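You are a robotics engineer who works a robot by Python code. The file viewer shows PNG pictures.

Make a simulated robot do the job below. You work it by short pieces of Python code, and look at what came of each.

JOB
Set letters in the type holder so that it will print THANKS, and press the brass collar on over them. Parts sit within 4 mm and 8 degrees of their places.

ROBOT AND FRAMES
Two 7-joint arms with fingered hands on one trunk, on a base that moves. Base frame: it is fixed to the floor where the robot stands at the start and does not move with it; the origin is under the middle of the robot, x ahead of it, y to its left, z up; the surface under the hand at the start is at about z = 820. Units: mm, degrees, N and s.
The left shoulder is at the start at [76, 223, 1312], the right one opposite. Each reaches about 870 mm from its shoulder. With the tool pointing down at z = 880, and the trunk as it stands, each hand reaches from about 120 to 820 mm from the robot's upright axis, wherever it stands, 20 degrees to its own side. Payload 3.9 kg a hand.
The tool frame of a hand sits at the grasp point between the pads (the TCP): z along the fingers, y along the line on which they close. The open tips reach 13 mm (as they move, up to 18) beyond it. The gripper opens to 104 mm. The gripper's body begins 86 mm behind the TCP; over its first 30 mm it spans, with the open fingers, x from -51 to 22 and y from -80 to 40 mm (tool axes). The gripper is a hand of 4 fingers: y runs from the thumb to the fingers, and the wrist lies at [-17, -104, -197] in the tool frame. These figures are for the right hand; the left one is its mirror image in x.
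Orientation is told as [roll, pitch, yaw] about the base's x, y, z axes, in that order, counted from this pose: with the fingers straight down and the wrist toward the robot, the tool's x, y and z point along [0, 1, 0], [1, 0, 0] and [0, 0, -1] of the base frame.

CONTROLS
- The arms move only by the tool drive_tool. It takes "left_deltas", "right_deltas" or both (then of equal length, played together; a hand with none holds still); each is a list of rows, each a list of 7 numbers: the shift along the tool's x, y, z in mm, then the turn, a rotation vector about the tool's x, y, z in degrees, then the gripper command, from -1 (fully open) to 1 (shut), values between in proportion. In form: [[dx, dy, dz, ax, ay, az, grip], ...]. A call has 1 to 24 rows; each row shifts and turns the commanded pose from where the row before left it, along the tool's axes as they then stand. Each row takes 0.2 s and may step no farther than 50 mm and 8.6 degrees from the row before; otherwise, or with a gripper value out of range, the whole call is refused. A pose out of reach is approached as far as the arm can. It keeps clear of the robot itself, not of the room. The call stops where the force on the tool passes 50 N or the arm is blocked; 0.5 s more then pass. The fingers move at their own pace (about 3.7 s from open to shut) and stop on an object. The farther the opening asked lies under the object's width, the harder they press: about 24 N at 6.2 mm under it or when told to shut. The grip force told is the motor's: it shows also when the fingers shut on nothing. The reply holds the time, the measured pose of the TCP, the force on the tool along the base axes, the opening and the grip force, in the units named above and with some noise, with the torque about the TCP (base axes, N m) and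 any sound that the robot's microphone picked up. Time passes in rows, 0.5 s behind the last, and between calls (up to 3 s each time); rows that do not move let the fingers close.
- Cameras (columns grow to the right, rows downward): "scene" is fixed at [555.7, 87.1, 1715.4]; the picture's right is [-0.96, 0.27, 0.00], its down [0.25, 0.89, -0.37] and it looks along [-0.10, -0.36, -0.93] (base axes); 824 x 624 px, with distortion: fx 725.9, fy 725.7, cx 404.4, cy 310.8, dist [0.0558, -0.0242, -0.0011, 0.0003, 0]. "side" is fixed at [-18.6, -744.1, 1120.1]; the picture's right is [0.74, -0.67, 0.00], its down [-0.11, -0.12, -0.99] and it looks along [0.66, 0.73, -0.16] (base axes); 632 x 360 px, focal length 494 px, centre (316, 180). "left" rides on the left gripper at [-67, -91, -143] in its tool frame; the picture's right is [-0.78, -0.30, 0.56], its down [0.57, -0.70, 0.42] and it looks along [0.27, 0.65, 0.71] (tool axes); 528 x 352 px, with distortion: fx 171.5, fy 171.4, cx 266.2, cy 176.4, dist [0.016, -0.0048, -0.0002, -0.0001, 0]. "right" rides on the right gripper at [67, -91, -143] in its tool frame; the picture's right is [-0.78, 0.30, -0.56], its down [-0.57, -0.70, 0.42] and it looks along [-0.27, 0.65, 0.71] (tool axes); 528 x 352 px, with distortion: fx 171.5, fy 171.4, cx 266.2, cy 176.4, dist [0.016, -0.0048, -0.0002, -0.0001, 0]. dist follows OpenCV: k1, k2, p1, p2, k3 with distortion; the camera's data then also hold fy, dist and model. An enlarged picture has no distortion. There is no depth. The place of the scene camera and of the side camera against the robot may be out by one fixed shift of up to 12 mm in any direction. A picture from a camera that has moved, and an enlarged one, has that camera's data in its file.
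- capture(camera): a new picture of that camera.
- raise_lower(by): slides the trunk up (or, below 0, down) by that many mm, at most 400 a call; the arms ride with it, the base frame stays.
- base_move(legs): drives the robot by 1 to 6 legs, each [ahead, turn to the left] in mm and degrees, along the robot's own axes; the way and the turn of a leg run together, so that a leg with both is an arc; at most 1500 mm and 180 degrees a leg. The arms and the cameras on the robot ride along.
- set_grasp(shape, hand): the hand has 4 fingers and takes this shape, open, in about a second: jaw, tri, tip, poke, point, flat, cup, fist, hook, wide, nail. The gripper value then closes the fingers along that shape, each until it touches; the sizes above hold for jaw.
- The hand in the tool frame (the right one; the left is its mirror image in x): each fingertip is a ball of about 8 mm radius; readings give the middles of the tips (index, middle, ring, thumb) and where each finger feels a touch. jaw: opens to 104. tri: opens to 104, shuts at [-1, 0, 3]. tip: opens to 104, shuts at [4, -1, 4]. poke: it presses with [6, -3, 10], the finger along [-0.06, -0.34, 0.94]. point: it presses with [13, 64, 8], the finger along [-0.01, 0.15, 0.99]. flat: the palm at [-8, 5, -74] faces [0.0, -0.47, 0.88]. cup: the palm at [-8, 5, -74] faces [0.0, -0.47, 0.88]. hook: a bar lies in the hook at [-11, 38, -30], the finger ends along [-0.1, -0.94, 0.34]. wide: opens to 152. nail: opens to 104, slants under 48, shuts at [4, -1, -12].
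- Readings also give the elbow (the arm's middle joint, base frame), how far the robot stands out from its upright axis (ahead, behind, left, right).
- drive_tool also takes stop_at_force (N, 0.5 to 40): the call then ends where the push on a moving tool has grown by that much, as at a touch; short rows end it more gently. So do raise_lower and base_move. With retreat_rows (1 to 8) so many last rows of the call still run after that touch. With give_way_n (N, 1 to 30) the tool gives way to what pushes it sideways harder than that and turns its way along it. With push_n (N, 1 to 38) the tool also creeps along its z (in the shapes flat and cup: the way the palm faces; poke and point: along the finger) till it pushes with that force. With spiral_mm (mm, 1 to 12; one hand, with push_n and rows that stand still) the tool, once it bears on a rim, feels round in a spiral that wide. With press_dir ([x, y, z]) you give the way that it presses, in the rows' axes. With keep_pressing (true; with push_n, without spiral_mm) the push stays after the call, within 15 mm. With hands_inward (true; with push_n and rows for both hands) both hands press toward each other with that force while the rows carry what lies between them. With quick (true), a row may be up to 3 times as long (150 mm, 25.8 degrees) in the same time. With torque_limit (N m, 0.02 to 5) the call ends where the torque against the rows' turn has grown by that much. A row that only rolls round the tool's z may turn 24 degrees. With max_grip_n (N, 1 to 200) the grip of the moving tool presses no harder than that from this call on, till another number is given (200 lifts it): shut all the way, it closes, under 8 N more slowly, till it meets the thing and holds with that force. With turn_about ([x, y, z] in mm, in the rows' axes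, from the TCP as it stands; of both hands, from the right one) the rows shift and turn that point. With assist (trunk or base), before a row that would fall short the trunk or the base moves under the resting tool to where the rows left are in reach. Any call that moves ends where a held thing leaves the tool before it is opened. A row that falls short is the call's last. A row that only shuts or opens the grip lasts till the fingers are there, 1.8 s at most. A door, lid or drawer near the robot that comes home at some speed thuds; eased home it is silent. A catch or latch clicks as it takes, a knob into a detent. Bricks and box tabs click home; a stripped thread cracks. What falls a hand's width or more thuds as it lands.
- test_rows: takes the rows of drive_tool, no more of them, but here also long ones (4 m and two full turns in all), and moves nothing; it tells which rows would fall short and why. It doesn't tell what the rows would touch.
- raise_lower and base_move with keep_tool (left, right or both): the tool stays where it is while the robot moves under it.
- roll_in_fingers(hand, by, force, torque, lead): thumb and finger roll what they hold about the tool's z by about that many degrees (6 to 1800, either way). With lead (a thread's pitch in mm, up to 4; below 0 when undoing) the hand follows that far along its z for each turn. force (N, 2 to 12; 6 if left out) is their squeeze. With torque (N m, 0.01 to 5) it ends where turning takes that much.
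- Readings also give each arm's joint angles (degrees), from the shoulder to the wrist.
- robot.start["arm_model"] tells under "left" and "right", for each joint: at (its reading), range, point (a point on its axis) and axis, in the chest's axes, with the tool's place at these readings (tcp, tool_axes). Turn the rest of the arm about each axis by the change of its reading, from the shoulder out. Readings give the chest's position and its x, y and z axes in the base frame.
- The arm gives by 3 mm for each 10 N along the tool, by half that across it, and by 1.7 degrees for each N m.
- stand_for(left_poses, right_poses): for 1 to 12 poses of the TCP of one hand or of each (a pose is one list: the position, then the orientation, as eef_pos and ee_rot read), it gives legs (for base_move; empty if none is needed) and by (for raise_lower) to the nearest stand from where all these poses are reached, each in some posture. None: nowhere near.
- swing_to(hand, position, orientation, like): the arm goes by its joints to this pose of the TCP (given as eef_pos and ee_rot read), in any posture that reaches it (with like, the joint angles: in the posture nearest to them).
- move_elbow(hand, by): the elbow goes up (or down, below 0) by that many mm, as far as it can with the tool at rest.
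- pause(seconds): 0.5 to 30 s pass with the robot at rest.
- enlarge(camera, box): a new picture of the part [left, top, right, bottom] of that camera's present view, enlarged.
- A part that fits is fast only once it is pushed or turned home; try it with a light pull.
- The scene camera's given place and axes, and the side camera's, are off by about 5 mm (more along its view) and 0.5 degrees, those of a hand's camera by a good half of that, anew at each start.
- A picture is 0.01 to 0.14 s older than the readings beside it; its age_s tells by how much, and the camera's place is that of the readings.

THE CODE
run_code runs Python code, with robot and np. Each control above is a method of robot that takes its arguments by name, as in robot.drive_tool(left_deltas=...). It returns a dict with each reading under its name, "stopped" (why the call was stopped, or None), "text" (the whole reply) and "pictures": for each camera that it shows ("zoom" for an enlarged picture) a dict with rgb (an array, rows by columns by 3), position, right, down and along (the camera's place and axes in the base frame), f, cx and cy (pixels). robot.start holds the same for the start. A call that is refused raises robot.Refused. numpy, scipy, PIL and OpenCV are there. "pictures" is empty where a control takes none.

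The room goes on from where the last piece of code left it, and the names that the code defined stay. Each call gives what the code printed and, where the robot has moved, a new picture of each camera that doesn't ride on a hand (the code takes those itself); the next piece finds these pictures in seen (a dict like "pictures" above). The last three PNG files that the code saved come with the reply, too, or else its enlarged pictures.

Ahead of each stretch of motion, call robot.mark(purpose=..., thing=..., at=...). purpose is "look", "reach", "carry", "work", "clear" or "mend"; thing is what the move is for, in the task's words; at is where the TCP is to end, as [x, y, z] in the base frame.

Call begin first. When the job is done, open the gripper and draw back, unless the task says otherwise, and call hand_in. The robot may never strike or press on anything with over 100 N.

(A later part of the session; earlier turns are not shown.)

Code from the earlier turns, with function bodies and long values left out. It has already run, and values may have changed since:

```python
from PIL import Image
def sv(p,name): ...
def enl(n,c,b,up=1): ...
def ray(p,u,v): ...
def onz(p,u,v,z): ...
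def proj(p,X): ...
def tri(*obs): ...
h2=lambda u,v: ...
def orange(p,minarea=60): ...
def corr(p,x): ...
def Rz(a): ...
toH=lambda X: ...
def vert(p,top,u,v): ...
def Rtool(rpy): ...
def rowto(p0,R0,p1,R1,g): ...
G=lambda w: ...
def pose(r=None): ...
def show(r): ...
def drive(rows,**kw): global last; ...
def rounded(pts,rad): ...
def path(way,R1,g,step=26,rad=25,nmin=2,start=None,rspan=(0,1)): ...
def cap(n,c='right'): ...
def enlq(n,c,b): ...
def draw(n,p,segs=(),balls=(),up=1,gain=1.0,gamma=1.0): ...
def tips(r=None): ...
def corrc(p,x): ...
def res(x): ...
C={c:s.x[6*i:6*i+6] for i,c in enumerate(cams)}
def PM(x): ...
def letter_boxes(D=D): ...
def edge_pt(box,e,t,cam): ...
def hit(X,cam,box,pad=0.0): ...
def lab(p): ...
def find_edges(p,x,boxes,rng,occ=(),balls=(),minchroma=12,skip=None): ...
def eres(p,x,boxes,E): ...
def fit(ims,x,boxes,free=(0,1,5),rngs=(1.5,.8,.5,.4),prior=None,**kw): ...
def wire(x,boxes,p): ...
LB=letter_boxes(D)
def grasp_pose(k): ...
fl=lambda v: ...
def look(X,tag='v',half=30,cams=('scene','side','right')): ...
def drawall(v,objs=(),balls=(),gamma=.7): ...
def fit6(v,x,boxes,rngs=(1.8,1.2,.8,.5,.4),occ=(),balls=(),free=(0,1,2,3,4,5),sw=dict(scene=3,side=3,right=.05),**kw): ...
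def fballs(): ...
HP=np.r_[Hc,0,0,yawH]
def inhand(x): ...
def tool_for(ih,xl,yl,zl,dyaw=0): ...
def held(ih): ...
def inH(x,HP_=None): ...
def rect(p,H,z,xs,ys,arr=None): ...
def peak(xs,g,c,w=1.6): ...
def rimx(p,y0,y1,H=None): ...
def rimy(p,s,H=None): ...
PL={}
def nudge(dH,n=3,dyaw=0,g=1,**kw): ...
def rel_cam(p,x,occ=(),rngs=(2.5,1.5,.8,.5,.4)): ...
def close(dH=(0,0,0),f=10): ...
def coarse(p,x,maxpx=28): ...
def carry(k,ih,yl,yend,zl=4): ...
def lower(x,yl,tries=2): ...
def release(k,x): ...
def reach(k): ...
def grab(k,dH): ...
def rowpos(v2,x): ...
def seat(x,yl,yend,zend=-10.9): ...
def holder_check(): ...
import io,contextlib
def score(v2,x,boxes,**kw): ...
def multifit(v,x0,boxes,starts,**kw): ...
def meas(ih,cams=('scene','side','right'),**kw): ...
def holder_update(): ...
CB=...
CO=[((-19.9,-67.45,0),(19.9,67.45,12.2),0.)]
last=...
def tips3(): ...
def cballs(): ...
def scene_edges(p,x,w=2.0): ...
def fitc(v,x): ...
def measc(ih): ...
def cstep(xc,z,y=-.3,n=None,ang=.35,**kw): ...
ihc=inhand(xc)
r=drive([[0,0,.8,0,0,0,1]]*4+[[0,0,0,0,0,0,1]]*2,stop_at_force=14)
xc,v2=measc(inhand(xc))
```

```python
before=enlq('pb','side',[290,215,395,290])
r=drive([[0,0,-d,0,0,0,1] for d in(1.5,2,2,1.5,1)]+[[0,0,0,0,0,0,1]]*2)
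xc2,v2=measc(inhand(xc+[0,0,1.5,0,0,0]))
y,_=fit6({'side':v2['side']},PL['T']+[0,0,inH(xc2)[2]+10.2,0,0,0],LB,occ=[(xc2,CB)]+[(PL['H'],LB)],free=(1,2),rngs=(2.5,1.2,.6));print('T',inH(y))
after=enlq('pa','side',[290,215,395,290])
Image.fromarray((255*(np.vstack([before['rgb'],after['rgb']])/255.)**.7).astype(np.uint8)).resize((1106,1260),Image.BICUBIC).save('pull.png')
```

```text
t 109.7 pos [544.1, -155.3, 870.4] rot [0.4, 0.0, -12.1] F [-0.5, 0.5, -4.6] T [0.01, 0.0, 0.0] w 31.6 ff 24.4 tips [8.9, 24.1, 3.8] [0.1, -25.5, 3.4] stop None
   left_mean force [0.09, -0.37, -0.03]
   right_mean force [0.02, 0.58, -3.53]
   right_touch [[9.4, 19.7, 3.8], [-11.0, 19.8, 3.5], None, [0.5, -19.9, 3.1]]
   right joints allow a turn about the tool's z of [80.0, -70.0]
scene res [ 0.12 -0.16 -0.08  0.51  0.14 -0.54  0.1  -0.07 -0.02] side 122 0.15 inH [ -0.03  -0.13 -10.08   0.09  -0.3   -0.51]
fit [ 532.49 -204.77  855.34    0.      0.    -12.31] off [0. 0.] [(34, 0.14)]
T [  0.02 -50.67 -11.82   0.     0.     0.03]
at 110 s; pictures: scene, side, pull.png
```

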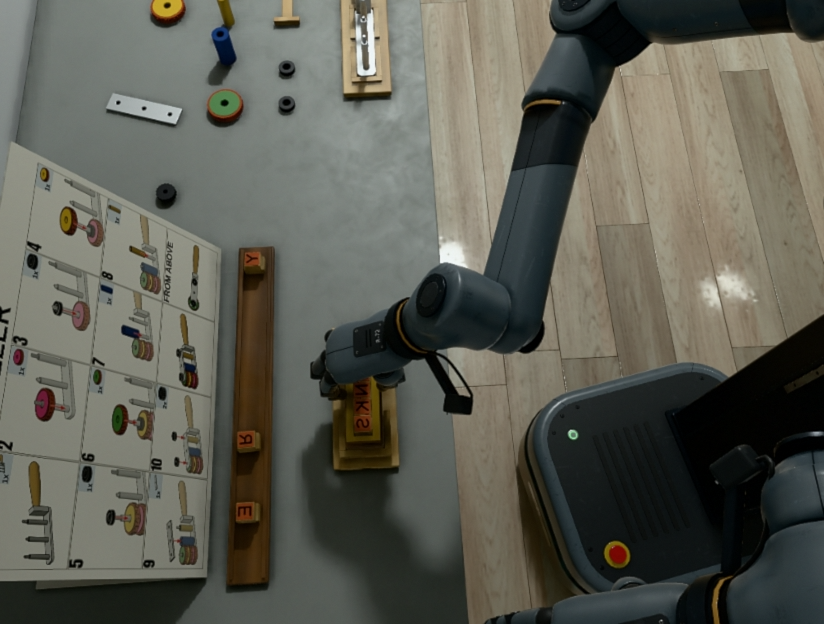

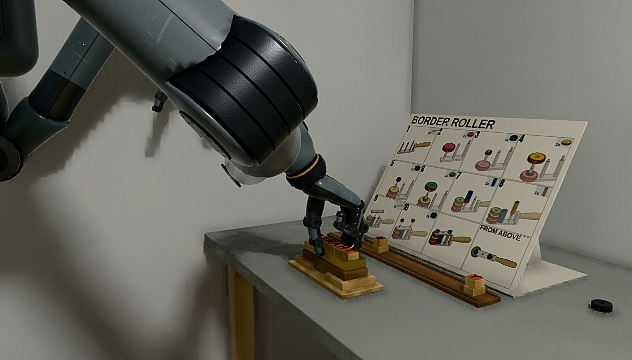

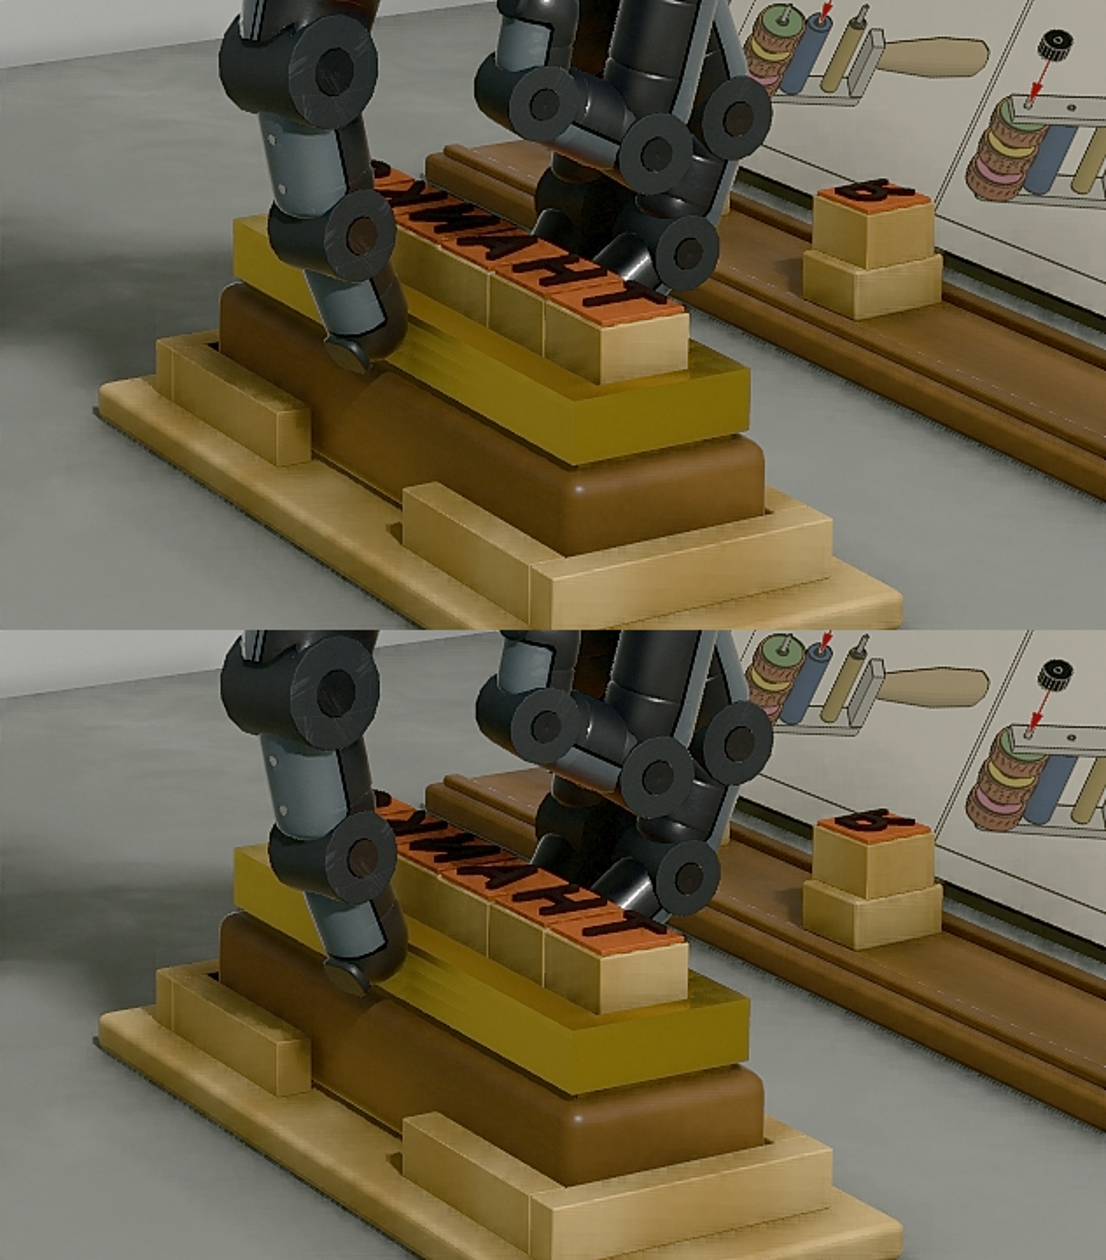

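```python
p,R=pose();end=np.array([490.,-270,1020])
robot.mark(purpose='clear',thing='brass collar',at=fl(end))
drive([[0,0,2,0,0,0,1],[0,0,0,0,0,0,G(58)]])
assert last['right_width']>50
p,R=pose()
drive(path([[p[0],p[1],950],end],R,lambda u:G(58+46*min(1,u*1.6)),step=28,rad=35))
g2,h2_=holder_check();fs=corr(enlq('fs','side',[285,215,400,300]),C['side'])
fa=corr(enlq('fa','scene',[285,315,445,480]),C['scene'])
xf=fitc({'scene':h2_,'side':fs},xc2)
for k in 'THANKS':
    with contextlib.redirect_stdout(io.StringIO()): y,_=fit6({'scene':g2 if k in 'THAN' else h2_,'side':fs},PL[k],LB,occ=[(xf,CB)]+[(PL[j],LB) for j in PL if j!=k],free=(0,1,2,5),rngs=(.8,.5,.4),skip=lambda bi,e:bi!=2)
    print(k,inH(y))
a=np.transpose(rect(fa,HP,14.5,np.arange(-28,28,.16),np.arange(-76,76,.16),arr=fa['rgb']),(1,0,2))[::-1,::-1]
Image.fromarray(np.clip(np.nan_to_num(np.vstack([a,a[:,::-1]]))*1.6,0,255).astype(np.uint8)).save('print.png');draw('fs',fs,up=2,gamma=.7)
```

```text
t 111.2 pos [544.3, -155.5, 870.5] rot [0.4, -0.1, -12.1] F [-0.3, 0.1, 1.0] T [-0.04, -0.02, -0.03] w 57.9 ff 0.1 tips [10.3, 37.2, 4.3] [0.7, -38.1, 2.8] stop None
   right joints allow a turn about the tool's z of [80.0, -60.0]
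t 113.9 pos [489.5, -270.6, 1019.0] rot [0.5, -0.1, -12.1] F [0.6, -0.1, 0.3] T [-0.03, 0.02, -0.03] w 103.2 ff 0.1 tips [12.3, 57.5, 2.2] [0.7, -60.2, 1.1] stop None
   right joints allow a turn about the tool's z of [90.0, -240.0]
scene res [ 0.1  -0.51 -0.35  0.35 -0.   -0.08 -0.43 -0.24  0.16] side 148 0.12 inH [  0.21  -0.31 -10.15   0.07  -0.62  -0.32]
T [  0.26 -51.34 -11.73   0.     0.     0.05]
H [  0.1  -31.37 -11.74   0.     0.     0.03]
A [ -0.15 -11.36 -11.7    0.     0.     0.08]
N [  0.18   8.64 -11.66   0.     0.     0.01]
K [ -0.    28.69 -11.57   0.     0.     0.08]
S [  0.02  49.1  -11.47   0.     0.     0.75]
at 114 s; pictures: scene, side, print.png, fs.png
```

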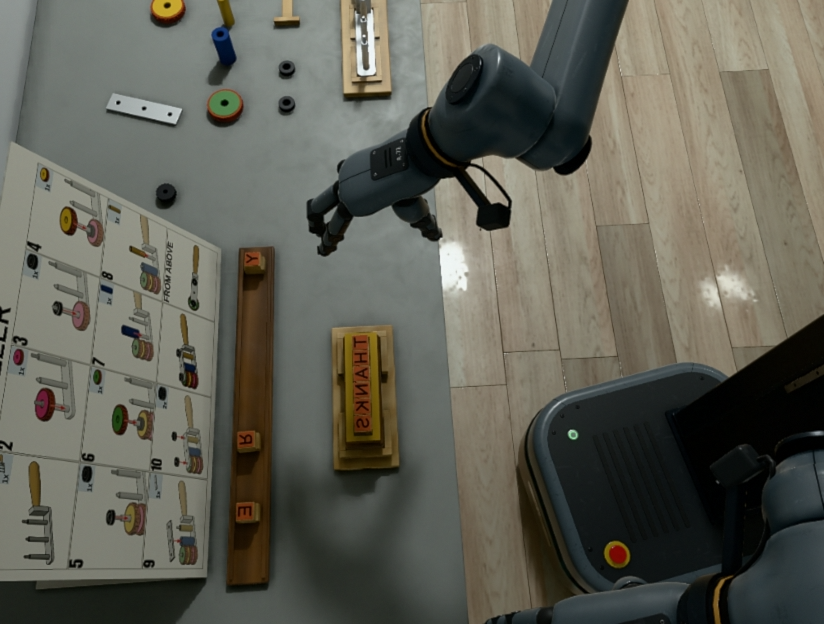

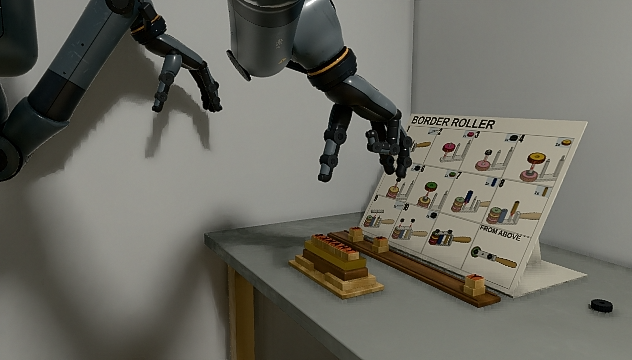

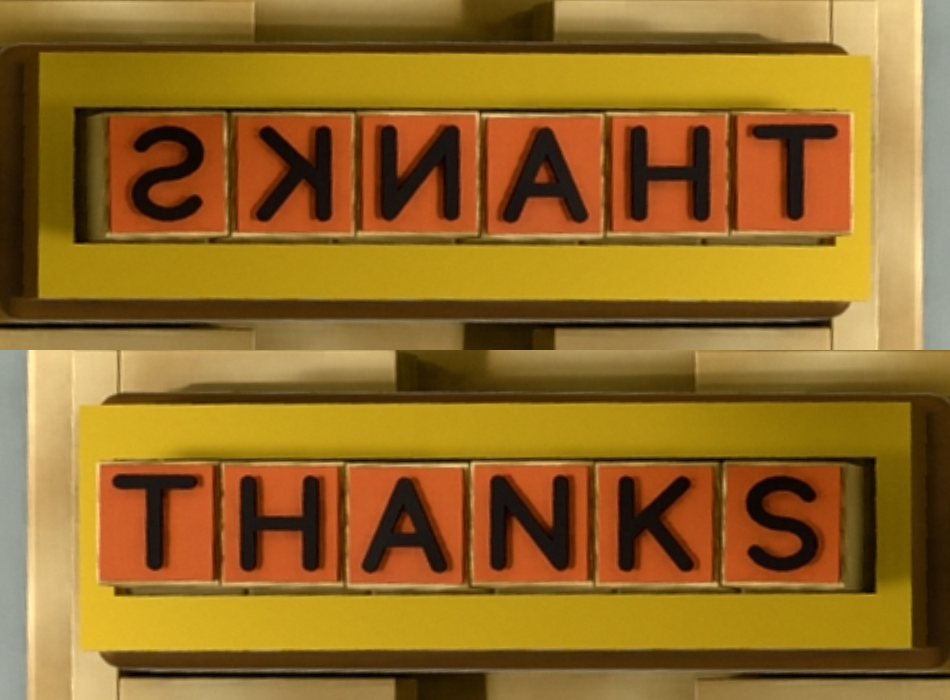

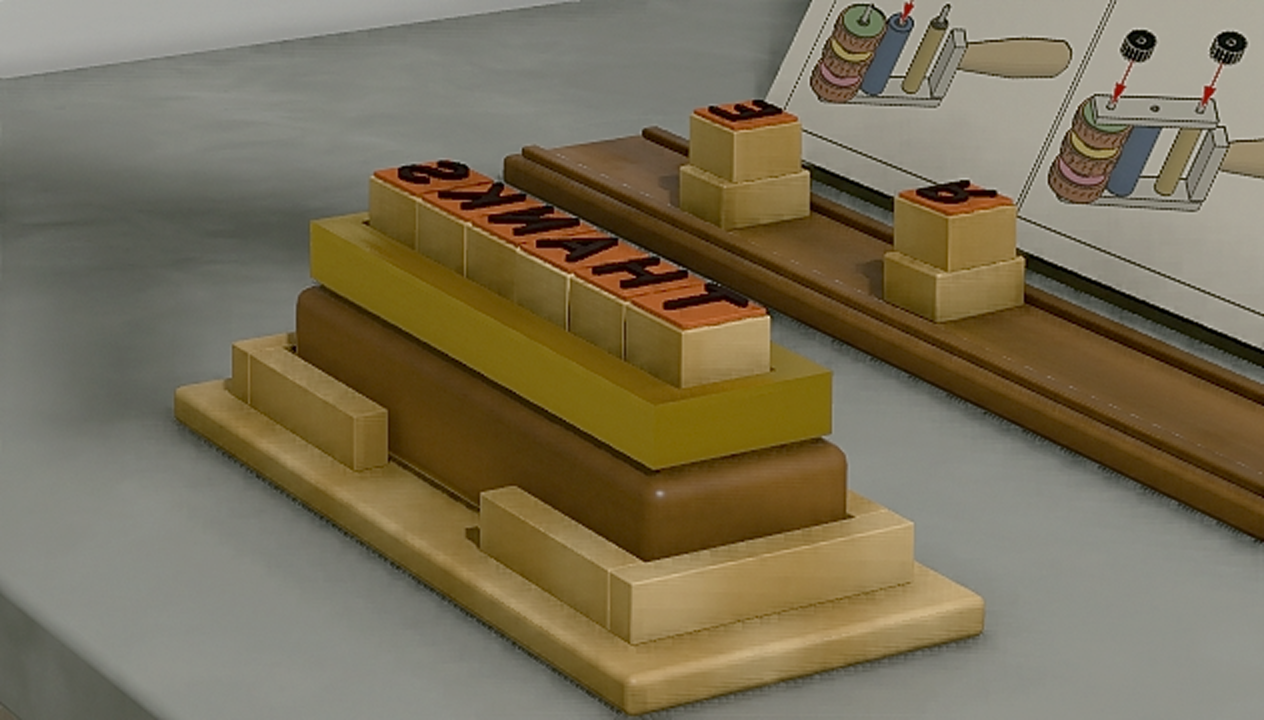

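Request:
hand_in()

```text
Handed in.
```

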